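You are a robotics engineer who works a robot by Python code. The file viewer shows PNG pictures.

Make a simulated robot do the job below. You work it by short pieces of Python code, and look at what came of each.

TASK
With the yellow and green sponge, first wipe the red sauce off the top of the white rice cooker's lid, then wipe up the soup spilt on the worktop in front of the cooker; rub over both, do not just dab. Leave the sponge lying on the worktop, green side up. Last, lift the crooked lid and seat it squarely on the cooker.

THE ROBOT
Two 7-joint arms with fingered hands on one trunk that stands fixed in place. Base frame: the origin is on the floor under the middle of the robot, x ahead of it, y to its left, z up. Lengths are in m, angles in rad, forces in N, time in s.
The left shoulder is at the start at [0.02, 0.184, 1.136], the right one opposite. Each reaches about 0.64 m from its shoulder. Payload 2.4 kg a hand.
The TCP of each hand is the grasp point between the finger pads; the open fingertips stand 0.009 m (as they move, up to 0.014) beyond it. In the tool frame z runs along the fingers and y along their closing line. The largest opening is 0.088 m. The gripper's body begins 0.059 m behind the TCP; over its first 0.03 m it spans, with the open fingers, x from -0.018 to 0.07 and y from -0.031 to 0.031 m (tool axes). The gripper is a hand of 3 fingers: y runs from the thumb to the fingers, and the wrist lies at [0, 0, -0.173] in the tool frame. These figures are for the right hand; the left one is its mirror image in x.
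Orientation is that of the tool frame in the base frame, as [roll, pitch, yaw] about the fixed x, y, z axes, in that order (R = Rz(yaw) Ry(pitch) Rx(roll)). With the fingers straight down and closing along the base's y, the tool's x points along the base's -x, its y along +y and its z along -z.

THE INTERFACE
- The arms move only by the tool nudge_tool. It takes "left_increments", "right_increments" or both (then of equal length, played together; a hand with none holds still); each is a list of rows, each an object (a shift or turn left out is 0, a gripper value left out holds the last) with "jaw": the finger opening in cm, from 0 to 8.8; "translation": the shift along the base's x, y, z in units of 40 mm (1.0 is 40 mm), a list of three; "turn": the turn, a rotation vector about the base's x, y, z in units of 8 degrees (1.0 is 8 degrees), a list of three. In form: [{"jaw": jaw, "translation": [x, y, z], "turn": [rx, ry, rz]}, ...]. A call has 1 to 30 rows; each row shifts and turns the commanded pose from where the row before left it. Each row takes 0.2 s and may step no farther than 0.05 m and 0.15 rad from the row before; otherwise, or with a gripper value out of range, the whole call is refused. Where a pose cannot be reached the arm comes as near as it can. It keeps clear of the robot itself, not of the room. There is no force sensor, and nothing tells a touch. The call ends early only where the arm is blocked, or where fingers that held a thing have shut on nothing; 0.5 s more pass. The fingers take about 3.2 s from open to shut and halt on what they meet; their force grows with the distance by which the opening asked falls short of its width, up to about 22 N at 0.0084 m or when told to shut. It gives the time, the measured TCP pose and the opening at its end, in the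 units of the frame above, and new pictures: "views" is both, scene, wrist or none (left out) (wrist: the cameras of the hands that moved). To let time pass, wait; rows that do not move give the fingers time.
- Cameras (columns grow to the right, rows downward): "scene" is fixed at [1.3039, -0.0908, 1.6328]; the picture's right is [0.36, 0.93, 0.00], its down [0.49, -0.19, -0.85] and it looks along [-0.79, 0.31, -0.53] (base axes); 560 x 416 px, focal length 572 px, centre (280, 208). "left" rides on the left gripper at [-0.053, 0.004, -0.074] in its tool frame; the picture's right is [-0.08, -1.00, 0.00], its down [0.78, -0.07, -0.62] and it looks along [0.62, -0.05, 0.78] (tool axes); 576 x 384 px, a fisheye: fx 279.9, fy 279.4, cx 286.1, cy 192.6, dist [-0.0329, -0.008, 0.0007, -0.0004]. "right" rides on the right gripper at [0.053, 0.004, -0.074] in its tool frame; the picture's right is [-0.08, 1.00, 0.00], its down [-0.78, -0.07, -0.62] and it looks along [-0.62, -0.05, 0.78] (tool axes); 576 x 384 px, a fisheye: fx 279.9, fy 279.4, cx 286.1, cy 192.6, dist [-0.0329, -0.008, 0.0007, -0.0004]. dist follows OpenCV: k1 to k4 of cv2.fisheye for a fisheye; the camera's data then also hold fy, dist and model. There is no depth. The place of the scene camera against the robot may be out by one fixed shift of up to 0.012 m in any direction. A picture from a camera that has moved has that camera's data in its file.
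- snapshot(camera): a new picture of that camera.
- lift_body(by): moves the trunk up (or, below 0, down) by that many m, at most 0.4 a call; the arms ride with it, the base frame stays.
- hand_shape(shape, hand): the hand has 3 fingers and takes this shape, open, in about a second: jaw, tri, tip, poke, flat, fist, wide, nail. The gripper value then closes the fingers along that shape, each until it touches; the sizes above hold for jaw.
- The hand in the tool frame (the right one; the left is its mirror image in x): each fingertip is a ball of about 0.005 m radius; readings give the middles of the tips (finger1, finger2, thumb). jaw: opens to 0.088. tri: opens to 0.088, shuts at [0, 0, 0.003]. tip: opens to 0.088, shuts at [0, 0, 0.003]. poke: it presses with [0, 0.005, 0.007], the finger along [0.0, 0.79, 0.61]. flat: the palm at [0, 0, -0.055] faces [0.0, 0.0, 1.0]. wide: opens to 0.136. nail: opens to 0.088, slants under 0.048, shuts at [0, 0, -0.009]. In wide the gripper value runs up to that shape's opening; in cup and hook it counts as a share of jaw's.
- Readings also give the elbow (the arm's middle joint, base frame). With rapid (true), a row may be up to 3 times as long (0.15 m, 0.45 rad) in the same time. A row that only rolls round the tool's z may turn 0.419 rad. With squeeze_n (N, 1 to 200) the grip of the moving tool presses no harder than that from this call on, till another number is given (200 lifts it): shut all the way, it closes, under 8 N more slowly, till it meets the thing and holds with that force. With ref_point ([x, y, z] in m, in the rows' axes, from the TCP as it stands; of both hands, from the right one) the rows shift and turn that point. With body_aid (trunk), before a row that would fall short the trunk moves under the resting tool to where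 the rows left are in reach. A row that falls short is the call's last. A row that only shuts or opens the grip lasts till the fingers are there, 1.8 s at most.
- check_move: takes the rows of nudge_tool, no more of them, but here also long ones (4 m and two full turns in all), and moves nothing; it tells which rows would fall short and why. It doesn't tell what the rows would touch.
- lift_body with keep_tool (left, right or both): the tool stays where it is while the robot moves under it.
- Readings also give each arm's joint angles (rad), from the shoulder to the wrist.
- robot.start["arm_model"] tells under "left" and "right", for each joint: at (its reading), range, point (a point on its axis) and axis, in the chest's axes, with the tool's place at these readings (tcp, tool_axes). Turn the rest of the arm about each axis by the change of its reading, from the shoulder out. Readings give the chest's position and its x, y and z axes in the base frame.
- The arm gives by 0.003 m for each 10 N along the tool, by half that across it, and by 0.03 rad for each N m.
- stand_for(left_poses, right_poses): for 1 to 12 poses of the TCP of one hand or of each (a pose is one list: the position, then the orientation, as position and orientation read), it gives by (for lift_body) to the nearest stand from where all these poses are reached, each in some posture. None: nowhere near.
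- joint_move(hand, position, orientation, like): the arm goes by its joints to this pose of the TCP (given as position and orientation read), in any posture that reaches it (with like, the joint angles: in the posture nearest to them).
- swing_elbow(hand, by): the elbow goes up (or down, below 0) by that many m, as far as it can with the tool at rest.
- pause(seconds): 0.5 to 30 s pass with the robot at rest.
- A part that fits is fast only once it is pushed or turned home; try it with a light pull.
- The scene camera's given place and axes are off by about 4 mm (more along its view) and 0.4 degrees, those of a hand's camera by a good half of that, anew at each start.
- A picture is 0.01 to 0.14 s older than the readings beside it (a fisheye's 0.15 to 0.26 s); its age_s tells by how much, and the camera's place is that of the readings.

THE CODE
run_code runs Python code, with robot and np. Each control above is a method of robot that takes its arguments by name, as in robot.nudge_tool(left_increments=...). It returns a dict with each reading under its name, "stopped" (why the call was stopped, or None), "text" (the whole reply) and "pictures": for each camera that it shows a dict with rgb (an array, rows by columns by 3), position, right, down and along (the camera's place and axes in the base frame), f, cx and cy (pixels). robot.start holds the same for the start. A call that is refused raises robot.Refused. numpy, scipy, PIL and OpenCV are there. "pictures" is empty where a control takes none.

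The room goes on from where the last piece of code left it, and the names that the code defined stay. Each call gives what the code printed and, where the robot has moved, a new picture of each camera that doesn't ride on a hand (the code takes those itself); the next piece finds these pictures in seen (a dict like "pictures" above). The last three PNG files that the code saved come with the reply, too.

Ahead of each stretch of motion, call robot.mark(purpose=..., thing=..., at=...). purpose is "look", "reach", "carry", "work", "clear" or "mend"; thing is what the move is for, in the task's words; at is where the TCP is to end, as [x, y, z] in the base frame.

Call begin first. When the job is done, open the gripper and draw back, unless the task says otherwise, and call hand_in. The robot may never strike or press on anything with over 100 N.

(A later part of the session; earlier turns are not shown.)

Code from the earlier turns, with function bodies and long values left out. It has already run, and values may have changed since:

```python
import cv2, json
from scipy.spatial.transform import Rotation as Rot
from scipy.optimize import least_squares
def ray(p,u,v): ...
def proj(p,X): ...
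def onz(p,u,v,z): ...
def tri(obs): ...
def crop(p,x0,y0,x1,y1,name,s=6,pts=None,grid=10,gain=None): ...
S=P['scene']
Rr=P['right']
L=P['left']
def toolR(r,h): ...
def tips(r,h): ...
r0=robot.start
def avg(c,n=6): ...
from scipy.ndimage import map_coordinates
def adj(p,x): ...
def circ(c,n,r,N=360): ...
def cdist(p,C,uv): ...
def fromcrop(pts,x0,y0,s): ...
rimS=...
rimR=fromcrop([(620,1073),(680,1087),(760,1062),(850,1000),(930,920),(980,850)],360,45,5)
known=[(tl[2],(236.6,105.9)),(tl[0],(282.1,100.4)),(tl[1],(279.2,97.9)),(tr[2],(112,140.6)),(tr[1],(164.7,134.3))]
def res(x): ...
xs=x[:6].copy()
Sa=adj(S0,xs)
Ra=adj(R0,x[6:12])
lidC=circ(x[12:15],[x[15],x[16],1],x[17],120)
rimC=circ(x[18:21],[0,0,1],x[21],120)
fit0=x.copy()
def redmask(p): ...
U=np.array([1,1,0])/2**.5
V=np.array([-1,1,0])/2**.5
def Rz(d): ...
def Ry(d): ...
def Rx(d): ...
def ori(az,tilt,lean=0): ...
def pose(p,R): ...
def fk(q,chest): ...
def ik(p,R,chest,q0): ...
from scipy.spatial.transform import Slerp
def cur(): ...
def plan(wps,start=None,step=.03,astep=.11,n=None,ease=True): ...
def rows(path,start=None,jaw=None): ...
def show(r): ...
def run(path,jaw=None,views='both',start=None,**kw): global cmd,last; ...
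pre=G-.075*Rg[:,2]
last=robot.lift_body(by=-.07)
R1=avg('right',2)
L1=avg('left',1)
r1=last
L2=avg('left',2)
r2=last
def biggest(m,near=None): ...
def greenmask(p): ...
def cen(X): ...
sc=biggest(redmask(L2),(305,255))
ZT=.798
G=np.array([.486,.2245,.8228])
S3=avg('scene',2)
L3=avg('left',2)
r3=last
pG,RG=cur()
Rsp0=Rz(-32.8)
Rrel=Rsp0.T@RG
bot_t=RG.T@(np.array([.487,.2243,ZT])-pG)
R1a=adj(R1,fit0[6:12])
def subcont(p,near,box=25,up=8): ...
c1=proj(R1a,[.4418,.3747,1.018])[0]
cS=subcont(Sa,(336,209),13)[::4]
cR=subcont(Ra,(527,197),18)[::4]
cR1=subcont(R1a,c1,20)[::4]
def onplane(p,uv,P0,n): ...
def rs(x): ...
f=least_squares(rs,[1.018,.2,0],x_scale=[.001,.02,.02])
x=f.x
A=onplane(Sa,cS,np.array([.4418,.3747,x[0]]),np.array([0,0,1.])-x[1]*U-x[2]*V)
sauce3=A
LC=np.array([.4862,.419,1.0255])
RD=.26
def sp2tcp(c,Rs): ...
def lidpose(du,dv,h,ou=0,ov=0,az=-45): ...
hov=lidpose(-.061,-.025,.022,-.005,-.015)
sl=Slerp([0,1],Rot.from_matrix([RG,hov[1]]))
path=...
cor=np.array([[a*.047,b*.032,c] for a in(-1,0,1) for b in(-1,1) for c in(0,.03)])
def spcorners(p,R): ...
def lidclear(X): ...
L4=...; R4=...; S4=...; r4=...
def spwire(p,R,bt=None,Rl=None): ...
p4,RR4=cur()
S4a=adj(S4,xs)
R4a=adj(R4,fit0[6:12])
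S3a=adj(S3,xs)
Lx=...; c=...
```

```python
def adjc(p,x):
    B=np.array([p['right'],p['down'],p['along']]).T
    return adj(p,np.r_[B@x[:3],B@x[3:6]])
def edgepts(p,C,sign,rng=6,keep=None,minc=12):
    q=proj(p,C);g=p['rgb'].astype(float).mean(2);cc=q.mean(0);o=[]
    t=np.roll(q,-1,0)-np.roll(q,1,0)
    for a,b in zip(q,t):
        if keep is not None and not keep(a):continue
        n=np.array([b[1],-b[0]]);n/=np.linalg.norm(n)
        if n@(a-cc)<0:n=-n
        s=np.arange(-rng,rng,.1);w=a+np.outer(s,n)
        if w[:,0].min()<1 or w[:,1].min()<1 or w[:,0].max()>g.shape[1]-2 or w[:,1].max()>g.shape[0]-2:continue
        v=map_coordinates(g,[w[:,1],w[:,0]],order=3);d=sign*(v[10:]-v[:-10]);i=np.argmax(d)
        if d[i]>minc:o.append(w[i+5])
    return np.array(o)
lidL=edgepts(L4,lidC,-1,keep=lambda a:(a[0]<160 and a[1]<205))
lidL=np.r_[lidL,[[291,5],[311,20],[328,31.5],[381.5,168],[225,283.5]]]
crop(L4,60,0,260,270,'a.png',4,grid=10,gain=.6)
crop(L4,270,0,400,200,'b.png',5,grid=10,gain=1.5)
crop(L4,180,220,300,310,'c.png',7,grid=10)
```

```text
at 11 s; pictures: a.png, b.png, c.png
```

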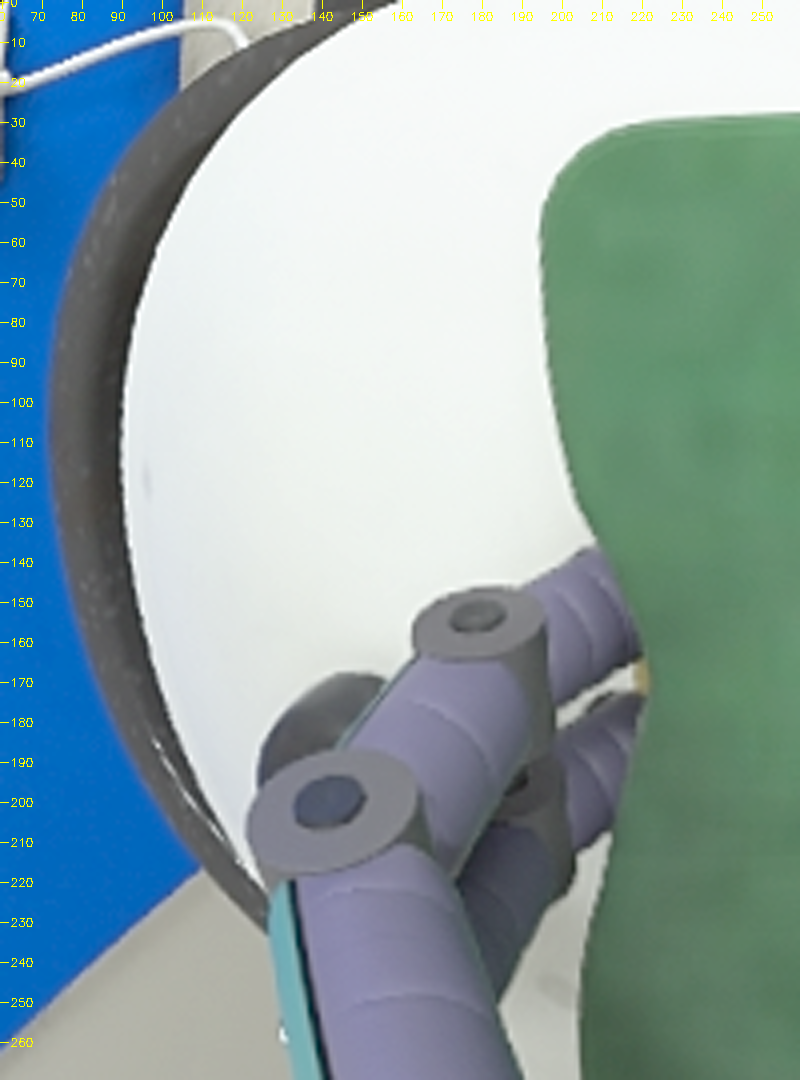

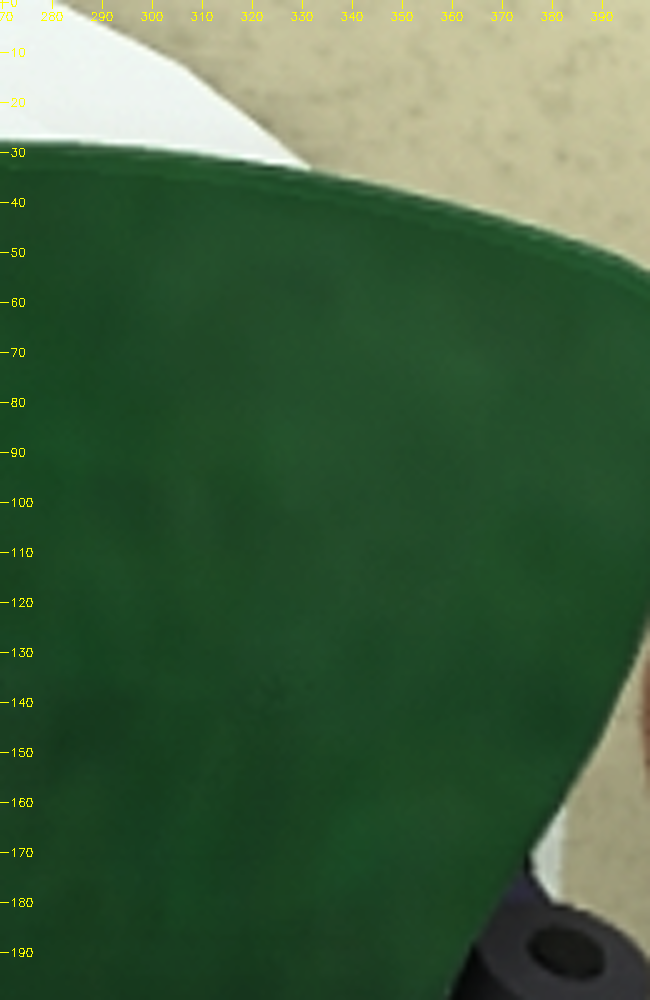

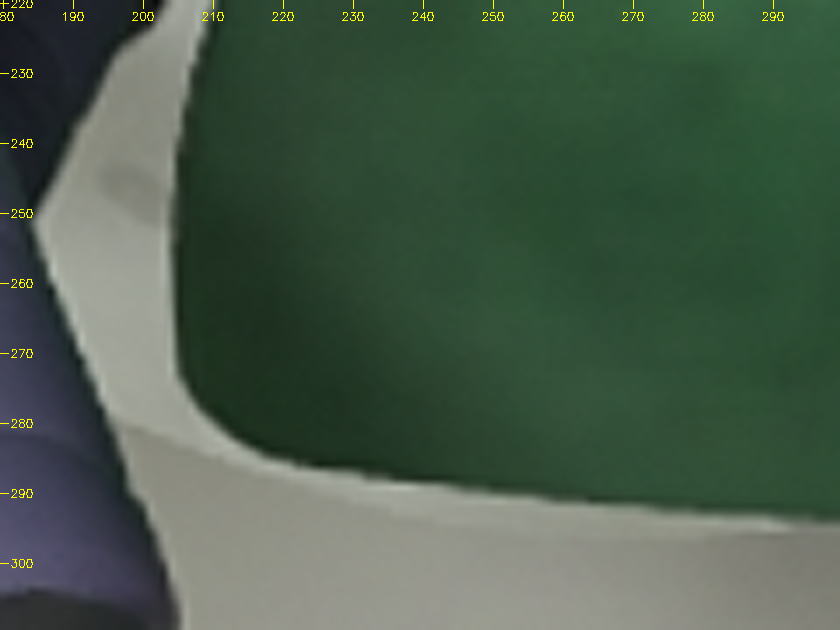

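```python
lidL=np.r_[edgepts(L4,lidC,-1,keep=lambda a:(a[0]<160 and a[1]<205))[::4],[[281,0],[306,12.5],[329,31],[382.5,170],[200,281.2],[235,293],[265,296.8]]]
rimL=fromcrop([(300,14),(200,80),(110,180),(60,300),(48,420),(66,570),(120,740),(200,870),(250,922)],60,0,4)
knobL=fromcrop([(258,775),(270,735),(310,690),(365,672)],60,0,4)
lidS_top=fromcrop([(57,265),(798,295),(783,230),(66,220),(100,170)],295,180,6)
lidS_bot=fromcrop([(120,383),(200,428),(400,489),(500,494),(600,485),(700,448)],295,180,6)
lidR_top=fromcrop([(560,950),(950,511),(1010,540),(1035,620),(1028,730),(575,1020),(620,1058),(680,1066),(760,1043)],360,45,5)
lidR_bot=fromcrop([(700,683),(790,592),(870,533)],360,45,5)
known+=[(tips(r2,'left')[2],(251.3,282.2)),(tips(r2,'left')[0],(298.7,287.5))]
TT=np.array([[-.008,.049,.003],[.008,.049,.003],[0,-.05,.003]])
tipsL=np.array(r2['left_position'])+TT@toolR(r2,'left').T
def tres(obs,sg):
    A=np.zeros((3,3));b=np.zeros(3)
    X=None
    for it in range(2):
        A[:]=0;b[:]=0
        for p,u,v in obs:
            o,d=ray(p,u,v);w=1 if X is None else (p['f']/np.linalg.norm(X-o))**2
            M=(np.eye(3)-np.outer(d,d))*w;A+=M;b+=M@o
        X=np.linalg.solve(A,b)
    return X,np.concatenate([(proj(p,X)[0]-[u,v])/sg for p,u,v in obs])
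soupR=proj(Ra,[.359,.2775,.799])[0];soupL=proj(L2,[.3609,.2762,.799])[0]
def cams(x): return adj(S,x[:6]),adj(Rr,x[6:12]),adj(R1,x[6:12]),adjc(L2,x[12:18]),adjc(L4,x[12:18]),adjc(L,x[12:18])
def tracks(x):
    s,rr,rr1,l2,l4,l0=cams(x)
    return {'knob':[(s,366.7,204.5),(rr,538,226.5),(rr1,557,258)],'sauce':[(s,336,209),(rr,526.5,198)],
    'grey':[(s,332.7,201.3),(rr,537.8,171.5),(rr1,562.7,201.5),(l4,199.5,247.5)],'grey2':[(s,411.8,241),(l4,96,119.5)],
    'mat':[(s,184.5,333.5),(rr,302.5,135.5),(l2,521,59)],'soup':[(rr,*soupR),(l2,*soupL)],'corner':[(s,279,215.5),(l0,230,106.3)]}
def res(x):
    s,rr,rr1,l2,l4,l0=cams(x);o=[]
    o+=list(x[:3]/.007)+list(x[3:6]/.005)+list(x[6:9]/.002)+list(x[9:12]/.004)+list(x[12:15]/.002)+list(x[15:18]/.004)
    for X,uv in known:o+=list((proj(s,X)[0]-uv)/.5)
    o+=list(((proj(l2,tipsL)-[[151,148],[159.5,182.5],[418.5,185.5]])/3).ravel())
    for k,t in tracks(x).items():o+=list(tres(t,.8)[1])
    C=circ(x[18:21],[x[21],x[22],1],x[23],180);Cb=C-[0,0,x[24]]
    o+=list(cdist(s,C,lidS_top)/.6)+list(cdist(s,Cb,lidS_bot)/.6)+list(cdist(rr,C,lidR_top)/.7)+list(cdist(rr,Cb,lidR_bot)/.7)+list(cdist(l4,C,lidL)/1.)
    C=circ(x[25:28],[0,0,1],x[28],180)
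    o+=list(cdist(s,C,rimS[:6])/.6)+list(cdist(s,C-[0,0,x[29]],rimS[6:])/.6)+list(cdist(rr,C,rimR)/.8)+list(cdist(l4,C,rimL)/1.)+[(x[24]-.003)/.002,(x[29]-.001)/.002]
    return np.array(o)
x0=np.r_[fit0[:12],np.zeros(6),fit0[12:18],.003,fit0[18:22],.001]
f=least_squares(res,x0,x_scale=.01,loss='soft_l1',f_scale=1.5);x=f.x;fit1=x.copy()
np.set_printoptions(suppress=True,linewidth=150)
print(x[:18].round(4));print('lid',x[18:25].round(4),'rim',x[25:].round(4),f.cost);print(f.fun.round(1))
print(np.sqrt(np.diag(np.linalg.inv(f.jac.T@f.jac))).round(4))
for k,t in tracks(x).items():print(k,tres(t,1)[0].round(4))
```

```text
[ 0.0092  0.0026  0.0028 -0.0028 -0.0025 -0.0035  0.0018 -0.0003  0.0025  0.0004 -0.001  -0.0004  0.0011 -0.0001 -0.0027  0.0049 -0.0005 -0.0031]
lid [ 0.4903  0.4188  1.0008 -0.006   0.0029  0.1228  0.002 ] rim [0.5275 0.4555 0.9924 0.1219 0.0037] 213.83934290070277
[ 1.3  0.4  0.4 -0.6 -0.5 -0.7  0.9 -0.2  1.3  0.1 -0.3 -0.1  0.5 -0.  -1.4  1.2 -0.1 -0.8  0.5  0.1 -0.   0.2 -0.3  0.4 -0.2  0.1 -0.3  0.7 -0.9
 -0.1 -1.4 -0.3 -0.9  0.2 -1.3  0.8 -1.4  0.4  0.  -0.3 -0.1  0.6 -0.  -0.6  0.2 -0.3 -0.2 -0.1 37.3  3.2 10.4 23.9  6.1 21.2 22.7 -2.8 -0.1  0.
 -0.   0.  -1.  -1.2 -0.2  0.6 -0.6 -0.1 -1.4 -0.1 -0.5  0.4 -0.9  0.  -0.6 -0.2  1.  -2.   1.3  0.4  0.1  1.  -0.9 -0.   0.2  0.8 -0.3  1.2  1.2
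  0.3 -0.3  2.5 -0.6  0.1  1.9  2.8 -0.3 -0.7  0.1  0.3  0.5 -0.7 -1.2 -0.9 -0.1  0.4 -0.8  0.5 -1.6  0.5  1.  -4.1 -0.5 -0.2  0.4 -0.7 -0.3 -0.1
  0.7 -0.1 -1.1  0.2  1.   0.4 -0.4 -0.8 -0.3  1.4 -0.1  0.5  0.2 -0.7 -0.6 -0.1  0.  -1.2  0.5  1.  -0.1 -1.1  0.3  1.2  0.5 -0.5  1.3]
[0.0031 0.004  0.0037 0.0024 0.0034 0.0031 0.0019 0.0015 0.0018 0.0029 0.0033 0.003  0.0009 0.0008 0.0012 0.0044 0.0032 0.0039 0.0011 0.0012 0.0013
 0.0051 0.0065 0.0007 0.0012 0.0017 0.0013 0.0014 0.0013 0.0015]
knob [0.4894 0.4169 1.0467]
sauce [0.4453 0.3735 1.0206]
grey [0.4406 0.4368 1.015 ]
grey2 [0.5825 0.4657 1.0073]
mat [0.4512 0.0388 0.8045]
soup [0.3628 0.2742 0.8016]
corner [0.1039 0.3805 0.7975]
at 11 s; pictures: none, as the robot has not moved
```

```python
_tr=tracks
def tracks(x):
    t=_tr(x);t['grey']=t['grey'][:3];return t
f=least_squares(res,fit1,x_scale=.01,loss='soft_l1',f_scale=1.5);x=f.x;fit1=x.copy()
print(x[:18].round(4));print('lid',x[18:25].round(4),'rim',x[25:].round(4),f.cost)
for k,t in tracks(x).items():print(k,tres(t,1)[0].round(4))
def cS_(p):return adj(p,fit1[:6])
def cR_(p):return adj(p,fit1[6:12])
def cL_(p):return adjc(p,fit1[12:18])
print(tri([(cS_(S),255.3,326),(cR_(Rr),376.5,168)]),tri([(cS_(S),286.5,330),(cR_(Rr),399,181.5)]),tri([(cS_(S),265,295),(cR_(Rr),407,131.5)]))
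crop(cS_(S4),290,170,360,235,'a.png',14,grid=5,pts=[(spwire(p4,RR4),(255,0,0)),(tips(r4,'left'),(255,255,255))])
crop(cR_(R4),490,205,576,310,'c.png',10,grid=5,pts=[(spwire(p4,RR4),(255,0,0)),(tips(r4,'left'),(255,255,255))])
```

```text
[ 0.0087  0.0029  0.0019 -0.0028 -0.002  -0.0032  0.0013  0.      0.0007  0.     -0.0027  0.0001  0.0003 -0.0002 -0.0023  0.003   0.0003 -0.    ]
lid [ 0.4895  0.4191  1.0006 -0.0098  0.0021  0.1227  0.0027] rim [0.5267 0.4554 0.992  0.1221 0.0035] 35.483726305015864
knob [0.4885 0.4168 1.0456]
sauce [0.4445 0.3733 1.0197]
grey [0.4026 0.3867 1.0109]
grey2 [0.5823 0.4652 1.0075]
mat [0.4506 0.0391 0.8041]
soup [0.3625 0.275  0.801 ]
corner [0.1032 0.3804 0.7975]
(array([0.5113, 0.1725, 0.8297]), [0.0003, 0.0003]) (array([0.5458, 0.2247, 0.8305]), [0.0008, 0.0008]) (array([0.4346, 0.2215, 0.8335]), [0.0004, 0.0004])
at 11 s; pictures: a.png, c.png
```

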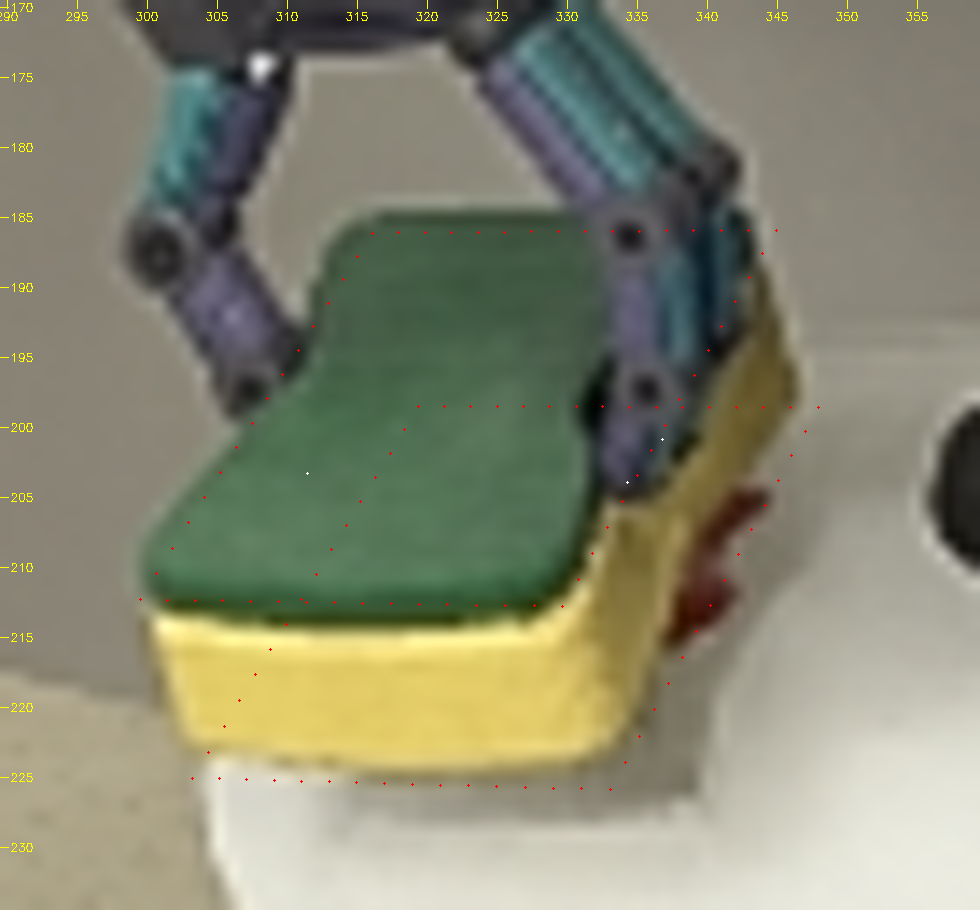

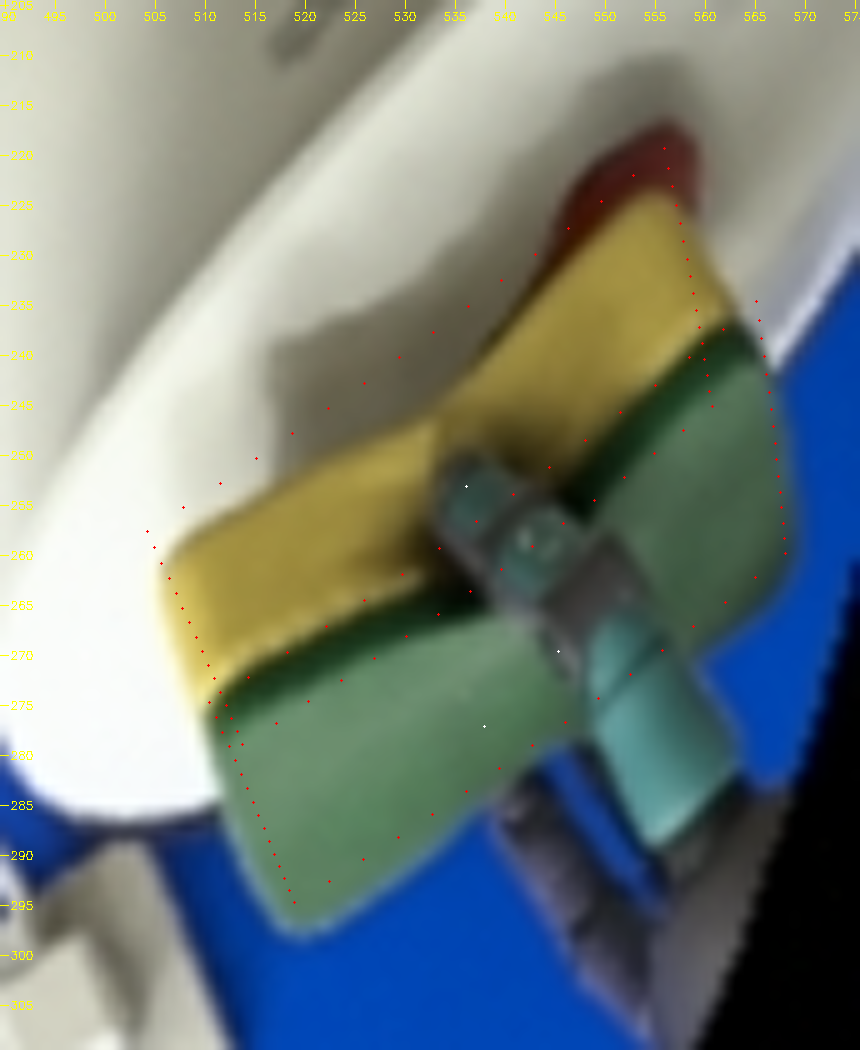

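```python
def est(r,Lp):
    R=toolR(r,'left');a=np.array(r['left_position']);b=np.array(Lp['position'])-R@[-.053,.004,-.074]
    c=fk(r['left_joint angles'],np.array(r['chest position']))[0]
    return a,b,c
for r_,Lp in[(r0,L),(r1,L1),(r2,L2),(r3,L3),(r4,L4)]:
    a,b,c=est(r_,Lp);print(a,((b-a)*1000).round(1),((c-a)*1000).round(1))
print(pre,G,hov[0])
c=robot.check_move(left_increments=[{'translation':[0,0,0]}]);print(c['text'],tips(last,'left').round(4))
print({k:v for k,v in c.items() if k not in('text','pictures')})
```

```text
[0.2253 0.2908 1.1815] [0.4 0.6 2.2] [-0.2  0.4  0.7]
[0.2251 0.2908 1.113 ] [0.4 0.2 0.8] [-0.1  0.1 -0.5]
[0.4708 0.23   0.8923] [0.4 0.9 0.4] [-0.3  0.7 -0.7]
[0.4878 0.2241 0.8235] [ 0.8 -0.5  0.6] [-0.5 -0.6 -0.8]
[0.4638 0.334  1.0582] [-0.7 -0.1  3.4] [-0.5  0.3  0.8]
[0.47113515 0.22920094 0.89318237] [0.486  0.2245 0.8228] [0.4640351  0.33288487 1.060323  ]
every row is in reach
left fingertips at the last pose, as now bent (base frame): [[0.486, 0.344, 1.065], [0.475, 0.355, 1.063], [0.445, 0.315, 1.049]] [[0.4881 0.346  1.0628]
 [0.4773 0.3567 1.0612]
 [0.4472 0.317  1.0474]]
{'stopped': None, 'every row is in reach': '', 'left fingertips at the last pose, as now bent (base frame)': [[0.486, 0.344, 1.065], [0.475, 0.355, 1.063], [0.445, 0.315, 1.049]]}
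at 11 s; pictures: scene
```

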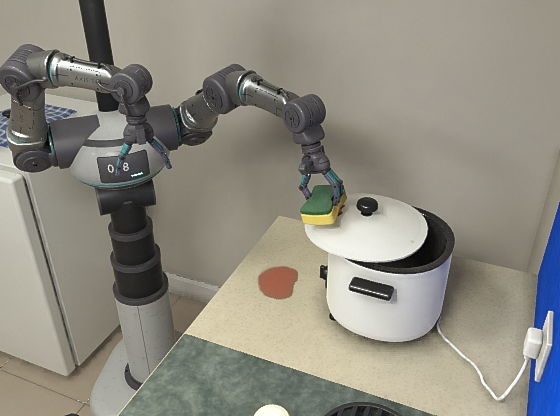

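```python
ZT=.800
bot_t=RG.T@(np.array([.487,.2235,ZT])-pG)
LC=np.array([.489,.418,1.0272])
def stroke(s,h,du=-.061,ou=-.004): return lidpose(du,-.002+.023*s,h,ou,.016*s)
h=-.002
path=plan([stroke(-1,h)],start=cmd,n=4)
path+=[stroke(-np.cos(t),h) for t in np.linspace(0,np.pi,9)[1:]]
robot.mark(purpose='work',thing='red sauce on the lid',at=[float(v) for v in path[-1][0]])
r=run(path,start=cmd,views='none')
def look_lid():
    global Sx,Lx,Rx_
    Sx=cS_(avg('scene',3));Lx=cL_(avg('left',1));Rx_=cR_(avg('right',2))
    crop(Lx,0,0,576,384,'a.png',2,grid=50,pts=[(lidC,(255,0,0)),(rimC,(0,255,0))])
    crop(Sx,290,150,460,285,'b.png',6,pts=[(lidC,(255,0,0))])
    crop(Rx_,460,160,576,310,'c.png',7,pts=[(lidC,(255,0,0))])
lidC=circ(fit1[18:21],[fit1[21],fit1[22],1],fit1[23],120);rimC=circ(fit1[25:28],[0,0,1],fit1[28],120)
look_lid()
```

```text
stopped None
time_s 13.9
left_position [0.4111, 0.3951, 1.0371]
left_orientation [2.824, 0.281, 2.283]
left_opening 0.0396
left_fingertips [[-0.0079, 0.026, 0.0043], [0.008, 0.0266, 0.0042], [-0.0003, -0.0259, 0.0032]]
left_joint angles [2.585, 0.356, -0.459, 1.241, 0.244, -0.904, 0.063]
left_elbow [0.1584, 0.2782, 1.2402]
chest position [0.0004, 0.0007, 1.0649]
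err mm [-2.1 -1.3 -0.8] deg [-0.06 -0.01 -0.12]
at 17 s; pictures: scene, a.png, b.png, c.png
```

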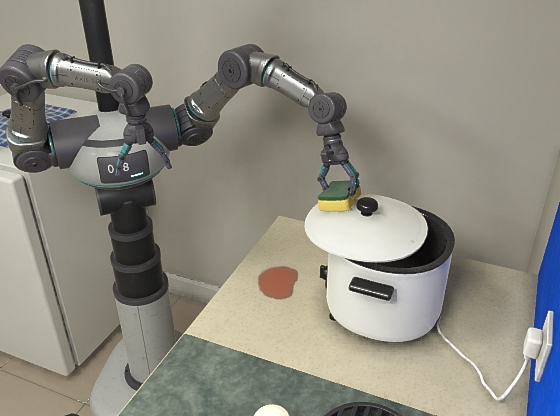

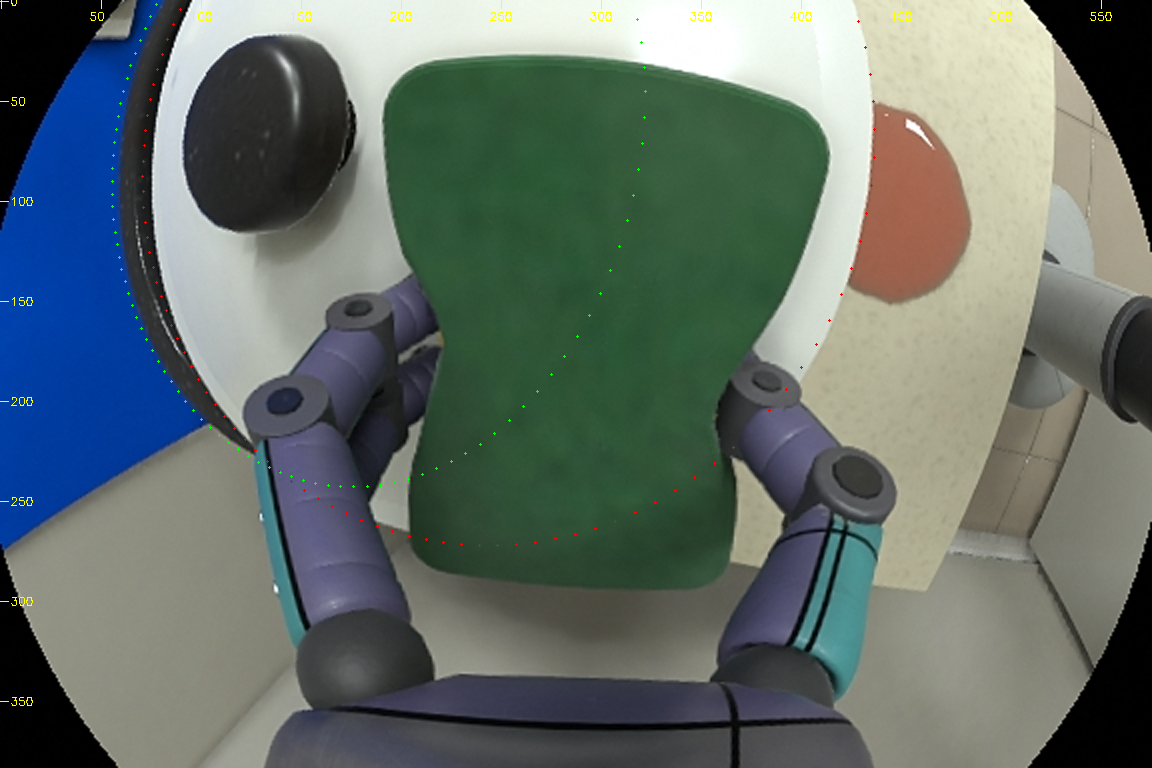

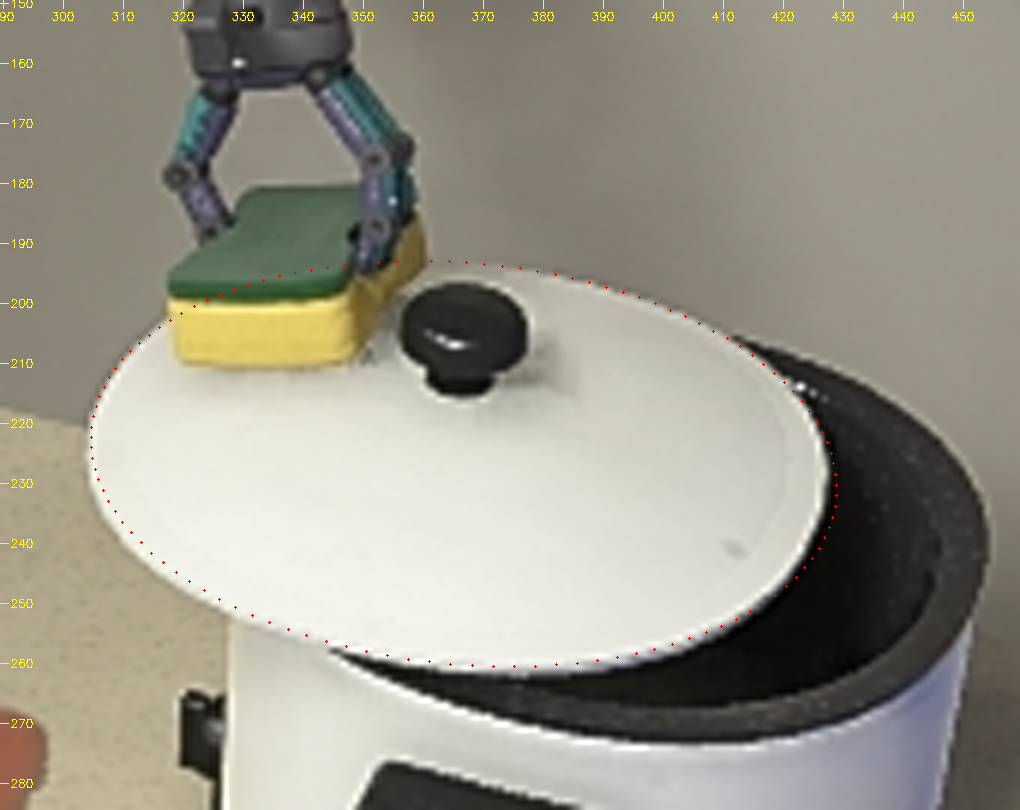

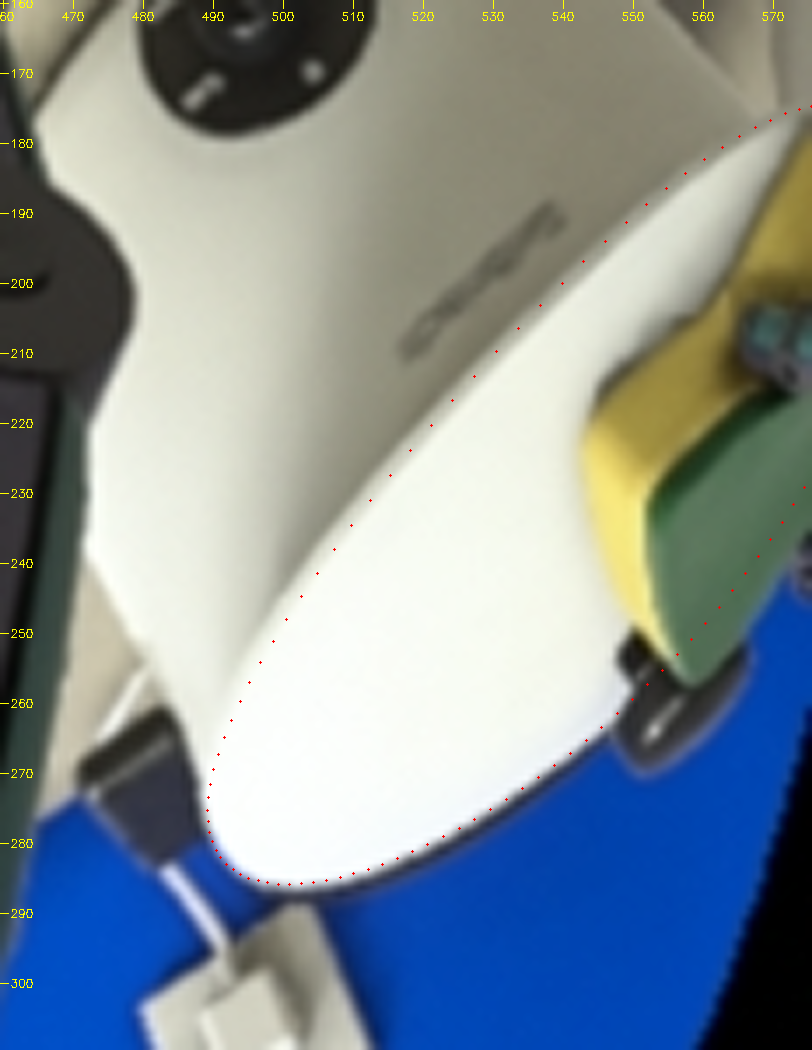

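```python
L5,S5,r5=Lx,Sx,last
path=[]
for k,(du,ou) in enumerate([(-.065,-.004),(-.057,-.005),(-.061,-.004)]):
    sg=1 if k%2==0 else -1
    for t in np.linspace(0,np.pi,7)[1:]:
        w=np.sin(t)
        path.append(stroke(sg*np.cos(t),h,-.061+(du+.061)*w,-.004+(ou+.004)*w))
robot.mark(purpose='work',thing='red sauce on the lid',at=[float(v) for v in path[-1][0]])
r=run(path,start=cmd,views='none')
look_lid();L6,S6,r6=Lx,Sx,last
```

```text
stopped None
time_s 21.7
left_position [0.4692, 0.3384, 1.0359]
left_orientation [2.833, 0.104, 2.305]
left_opening 0.0399
left_fingertips [[-0.0079, 0.026, 0.0043], [0.008, 0.0266, 0.0042], [-0.0003, -0.0259, 0.0032]]
left_joint angles [2.286, 0.147, -0.428, 0.852, 0.229, -1.124, 0.332]
left_elbow [0.2121, 0.2271, 1.2028]
chest position [0.0005, 0.0005, 1.0649]
err mm [-1.7 -0.3 -1.3] deg [ 0.01 -0.07 -0.17]
at 22 s; pictures: scene, a.png, b.png, c.png
```

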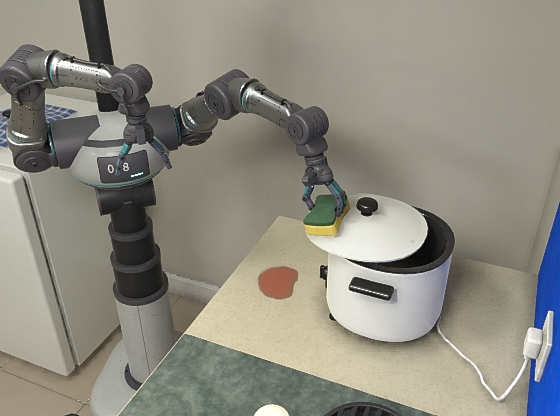

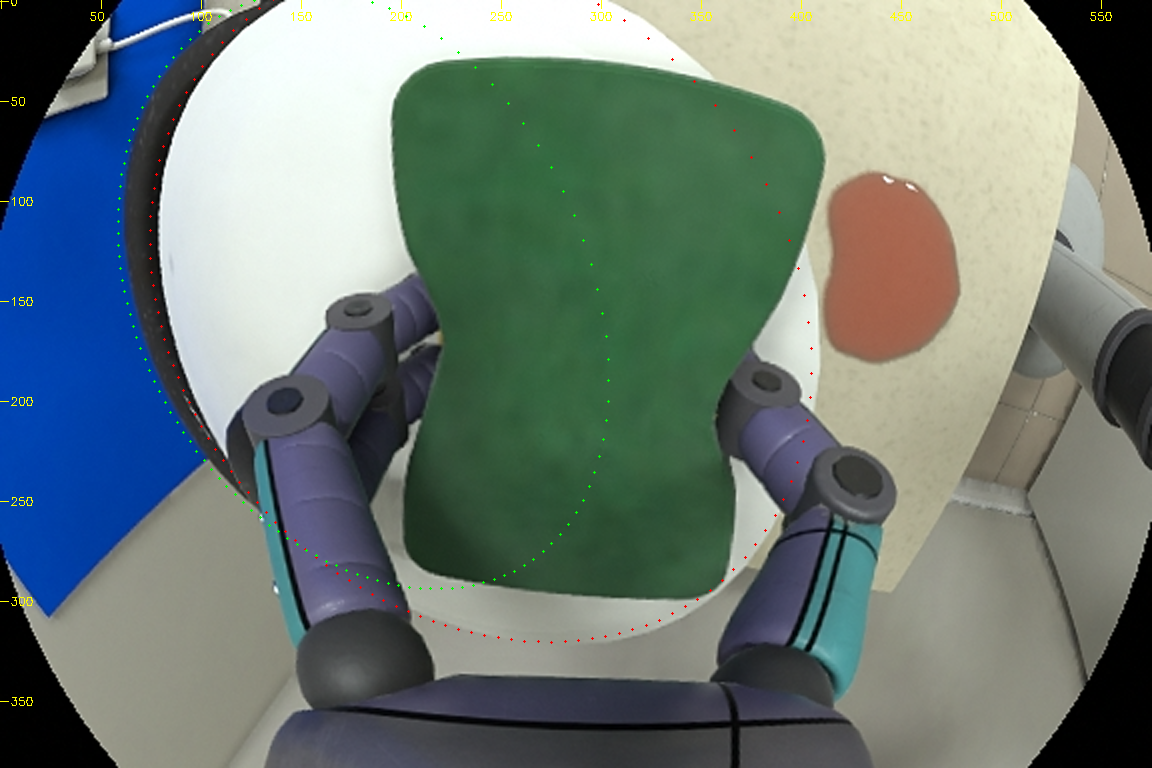

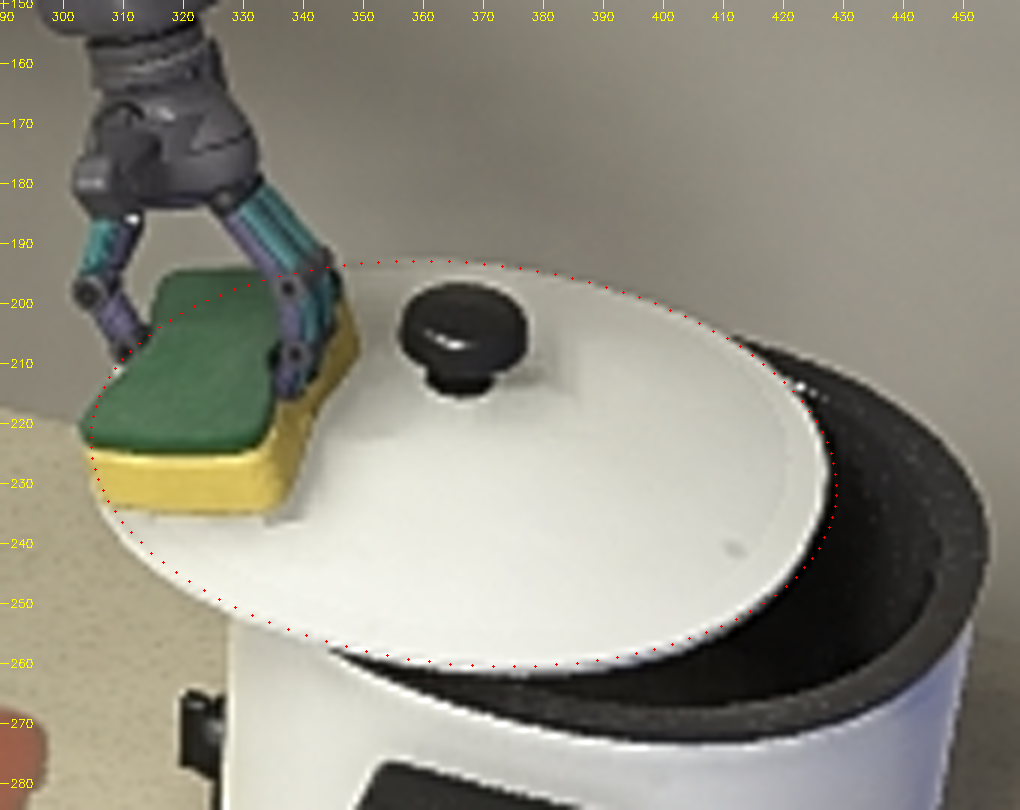

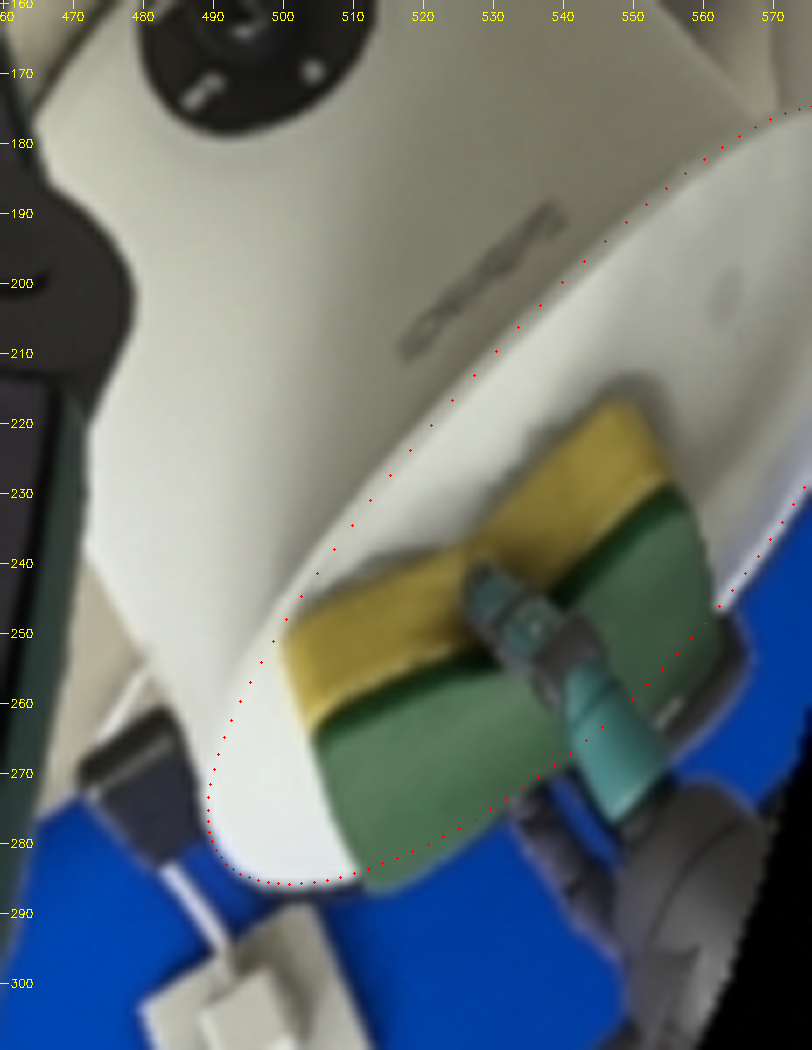

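```python
def flat(u,v,z,az=-25): return sp2tcp(u*U+v*V+np.array([0,0,z]),Rz(az))
Ls=cL_(L2);soup=np.array([onz(Ls,u,v,ZT) for u,v in sc]);print((soup@U).min(),(soup@U).max(),(soup@V).min(),(soup@V).max())
mid=flat(.452,-.02,1.005)
up=lidpose(-.061,-.02,.016,-.03,-.012)
w2=(flat(.495,-.05,1.026)[0],Slerp([0,1],Rot.from_matrix([up[1],mid[1]]))(.55).as_matrix())
path=plan([up,w2,mid],start=cmd,step=.025)
print([round(float(lidclear(spcorners(*w))),3) for w in path])
robot.mark(purpose='carry',thing='sponge to the soup on the worktop',at=[float(v) for v in flat(.44,-.005,ZT)[0]])
r=run(path,start=cmd,views='none')
look_lid();L7,S7,r7=Lx,Sx,last
crop(Lx,0,0,576,384,'a.png',2,grid=50)
```

```text
0.4037833979748406 0.49441924727930187 -0.11521933221968836 -0.005177491894198251
[0.005, 0.015, 0.017, 0.021, 0.023, 0.019, 0.016, 0.02]
stopped None
time_s 24.3
left_position [0.3323, 0.3043, 1.0264]
left_orientation [3.073, 0.21, 2.691]
left_opening 0.0399
left_fingertips [[-0.0079, 0.026, 0.0043], [0.008, 0.0266, 0.0042], [-0.0003, -0.0259, 0.0032]]
left_joint angles [2.803, 0.028, -0.503, 1.785, 0.342, -0.888, 0.457]
left_elbow [0.1173, 0.2034, 1.2833]
chest position [0.0005, 0.0006, 1.0649]
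err mm [-2.2 -1.9 -2.1] deg [-0.15 -0.05 -0.2 ]
at 24 s; pictures: scene, b.png, c.png, a.png
```

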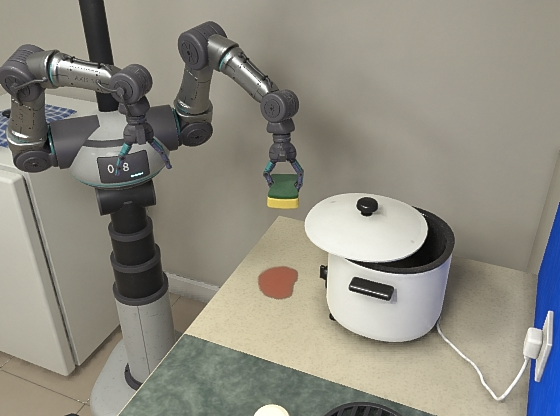

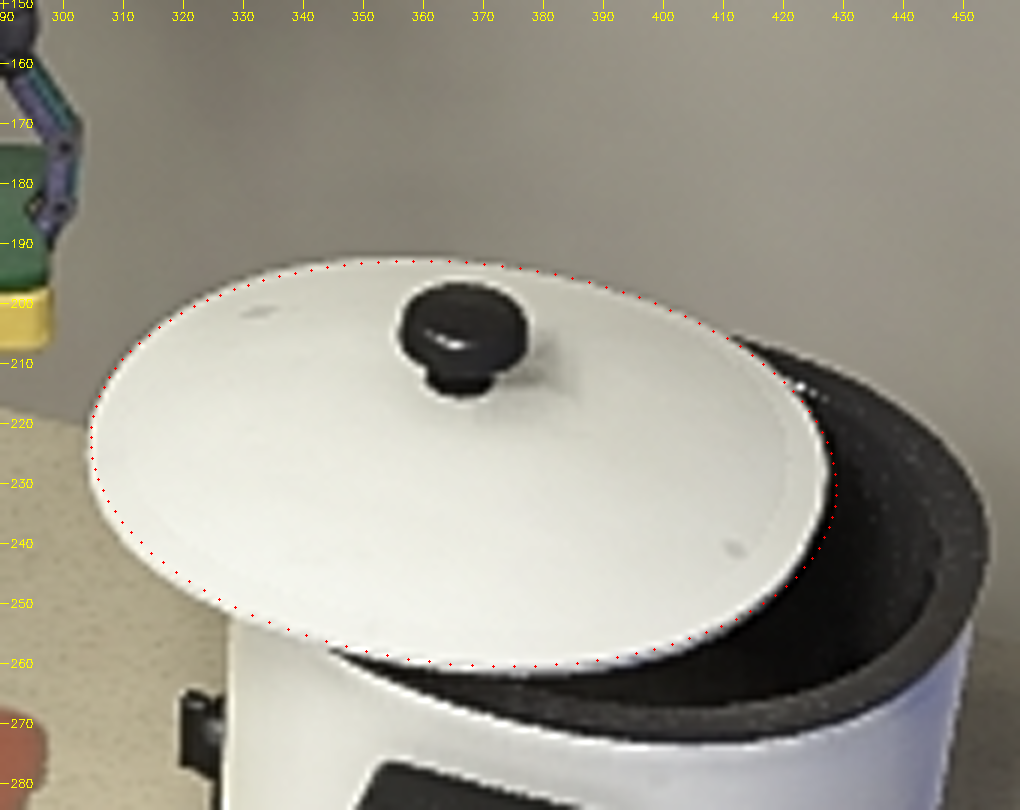

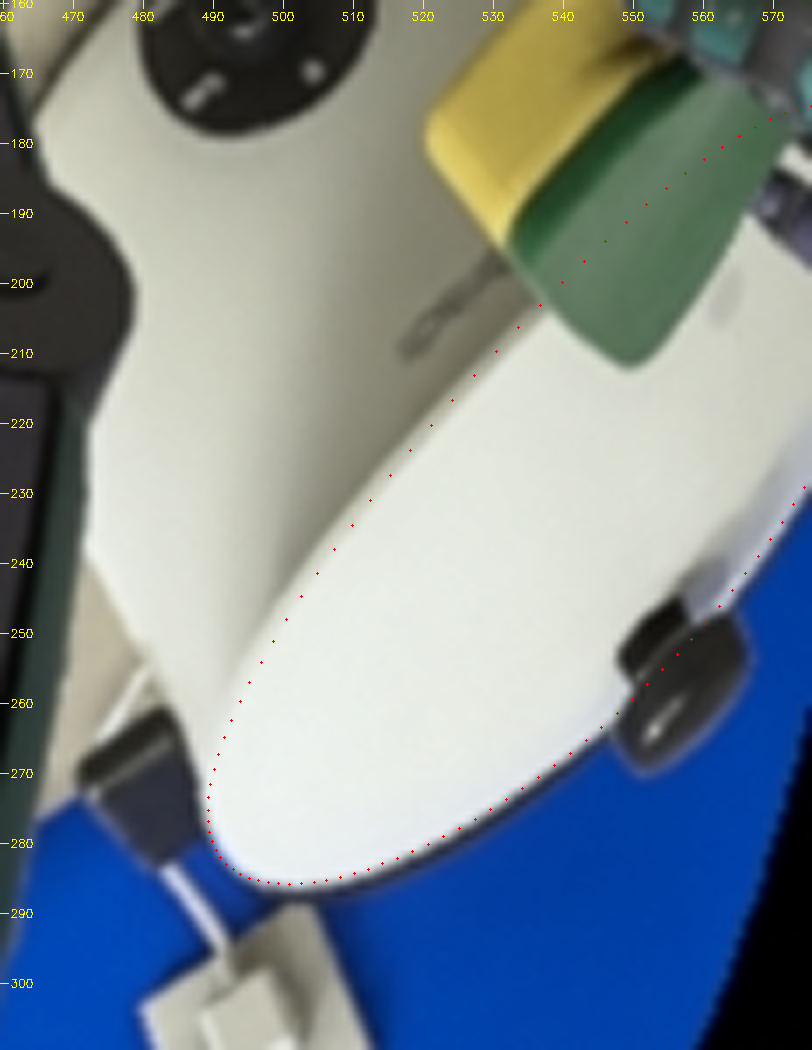

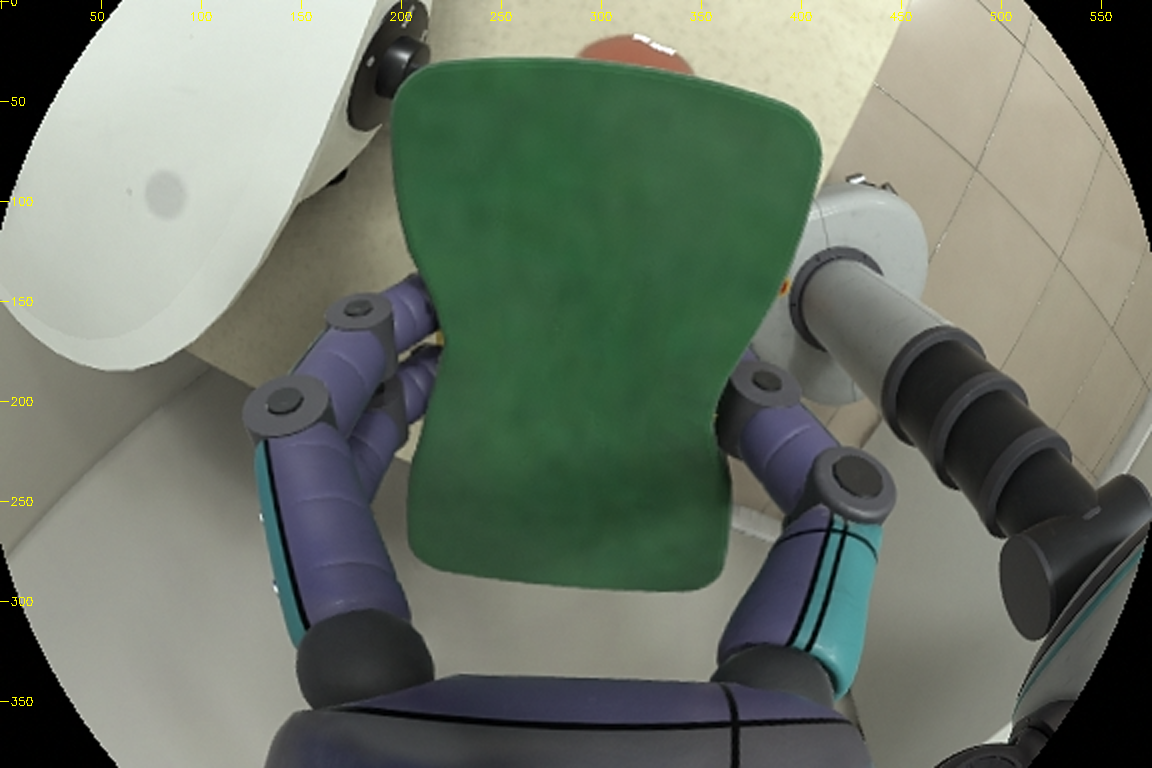

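```python
zw=ZT-.002
def loop(t,a=.02): return flat(.452+a*np.tanh(2.2*np.sin(t))/np.tanh(2.2),-.061+.064*np.cos(t),zw)
path=plan([flat(.452,0,ZT+.03)],start=cmd,step=.033)[:-1]+[flat(.452,.002,ZT+.02),flat(.452,.003,ZT+.006),loop(0)]
path2=[loop(t) for t in np.linspace(0,3*np.pi,28)[1:]]
def wristclear(p,R):
    w=p-.173*R[:,2];return round(float(np.hypot(np.linalg.norm(w[:2]-LC[:2])-.123,w[2]-1.0)),3)
print(min(wristclear(*w) for w in path+path2),[round(float(w[0][2]),3) for w in path])
c=robot.check_move(left_increments=rows(path+path2[:19],cmd));print(c['text'])
if 'every row is in reach' in c['text']:
    r=run(path,start=cmd,views='none')
    if r['stopped'] is None:
        robot.mark(purpose='work',thing='soup on the worktop',at=[float(v) for v in path2[-1][0]])
        r=run(path2,start=cmd,views='none')
def look_soup():
    global Sx,Lx,Rx_
    Sx=cS_(avg('scene',3));Lx=cL_(avg('left',1));Rx_=cR_(avg('right',2))
    crop(Lx,0,0,576,384,'a.png',2,grid=50,pts=[(soup[::12],(0,0,255))])
    crop(Sx,220,200,350,350,'b.png',7,pts=[(soup[::12],(0,0,255))])
    crop(Rx_,360,30,560,210,'c.png',5,pts=[(soup[::12],(0,0,255))])
look_soup()
```

```text
0.07 [1.019, 0.997, 0.969, 0.941, 0.913, 0.885, 0.863, 0.844, 0.83, 0.822]
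every row is in reach
left fingertips at the last pose, as now bent (base frame): [[0.347, 0.348, 0.821], [0.333, 0.355, 0.818], [0.318, 0.304, 0.817]]
stopped None
time_s 26.6
left_position [0.316, 0.3222, 0.8223]
left_orientation [3.071, 0.211, 2.689]
left_opening 0.0399
left_fingertips [[-0.0079, 0.026, 0.0043], [0.008, 0.0266, 0.0042], [-0.0003, -0.0259, 0.0032]]
left_joint angles [2.33, 0.454, -0.286, 1.932, 0.374, -0.143, 0.229]
left_elbow [0.1921, 0.2936, 1.1923]
chest position [0.0004, 0.0005, 1.0649]
err mm [-2.2 -0.2  0.8] deg [-0.07 -0.15 -0.29]
stopped None
time_s 32.4
left_position [0.4077, 0.2315, 0.8236]
left_orientation [3.071, 0.211, 2.689]
left_opening 0.0406
left_fingertips [[-0.0079, 0.026, 0.0043], [0.008, 0.0266, 0.0042], [-0.0003, -0.0259, 0.0032]]
left_joint angles [2.114, 0.047, -0.161, 1.583, 0.494, -0.356, 0.565]
left_elbow [0.2382, 0.1991, 1.1652]
chest position [0.0006, 0.0006, 1.0649]
err mm [-1.  -0.4  2.1] deg [-0.07 -0.15 -0.29]
at 32 s; pictures: scene, a.png, b.png, c.png
```

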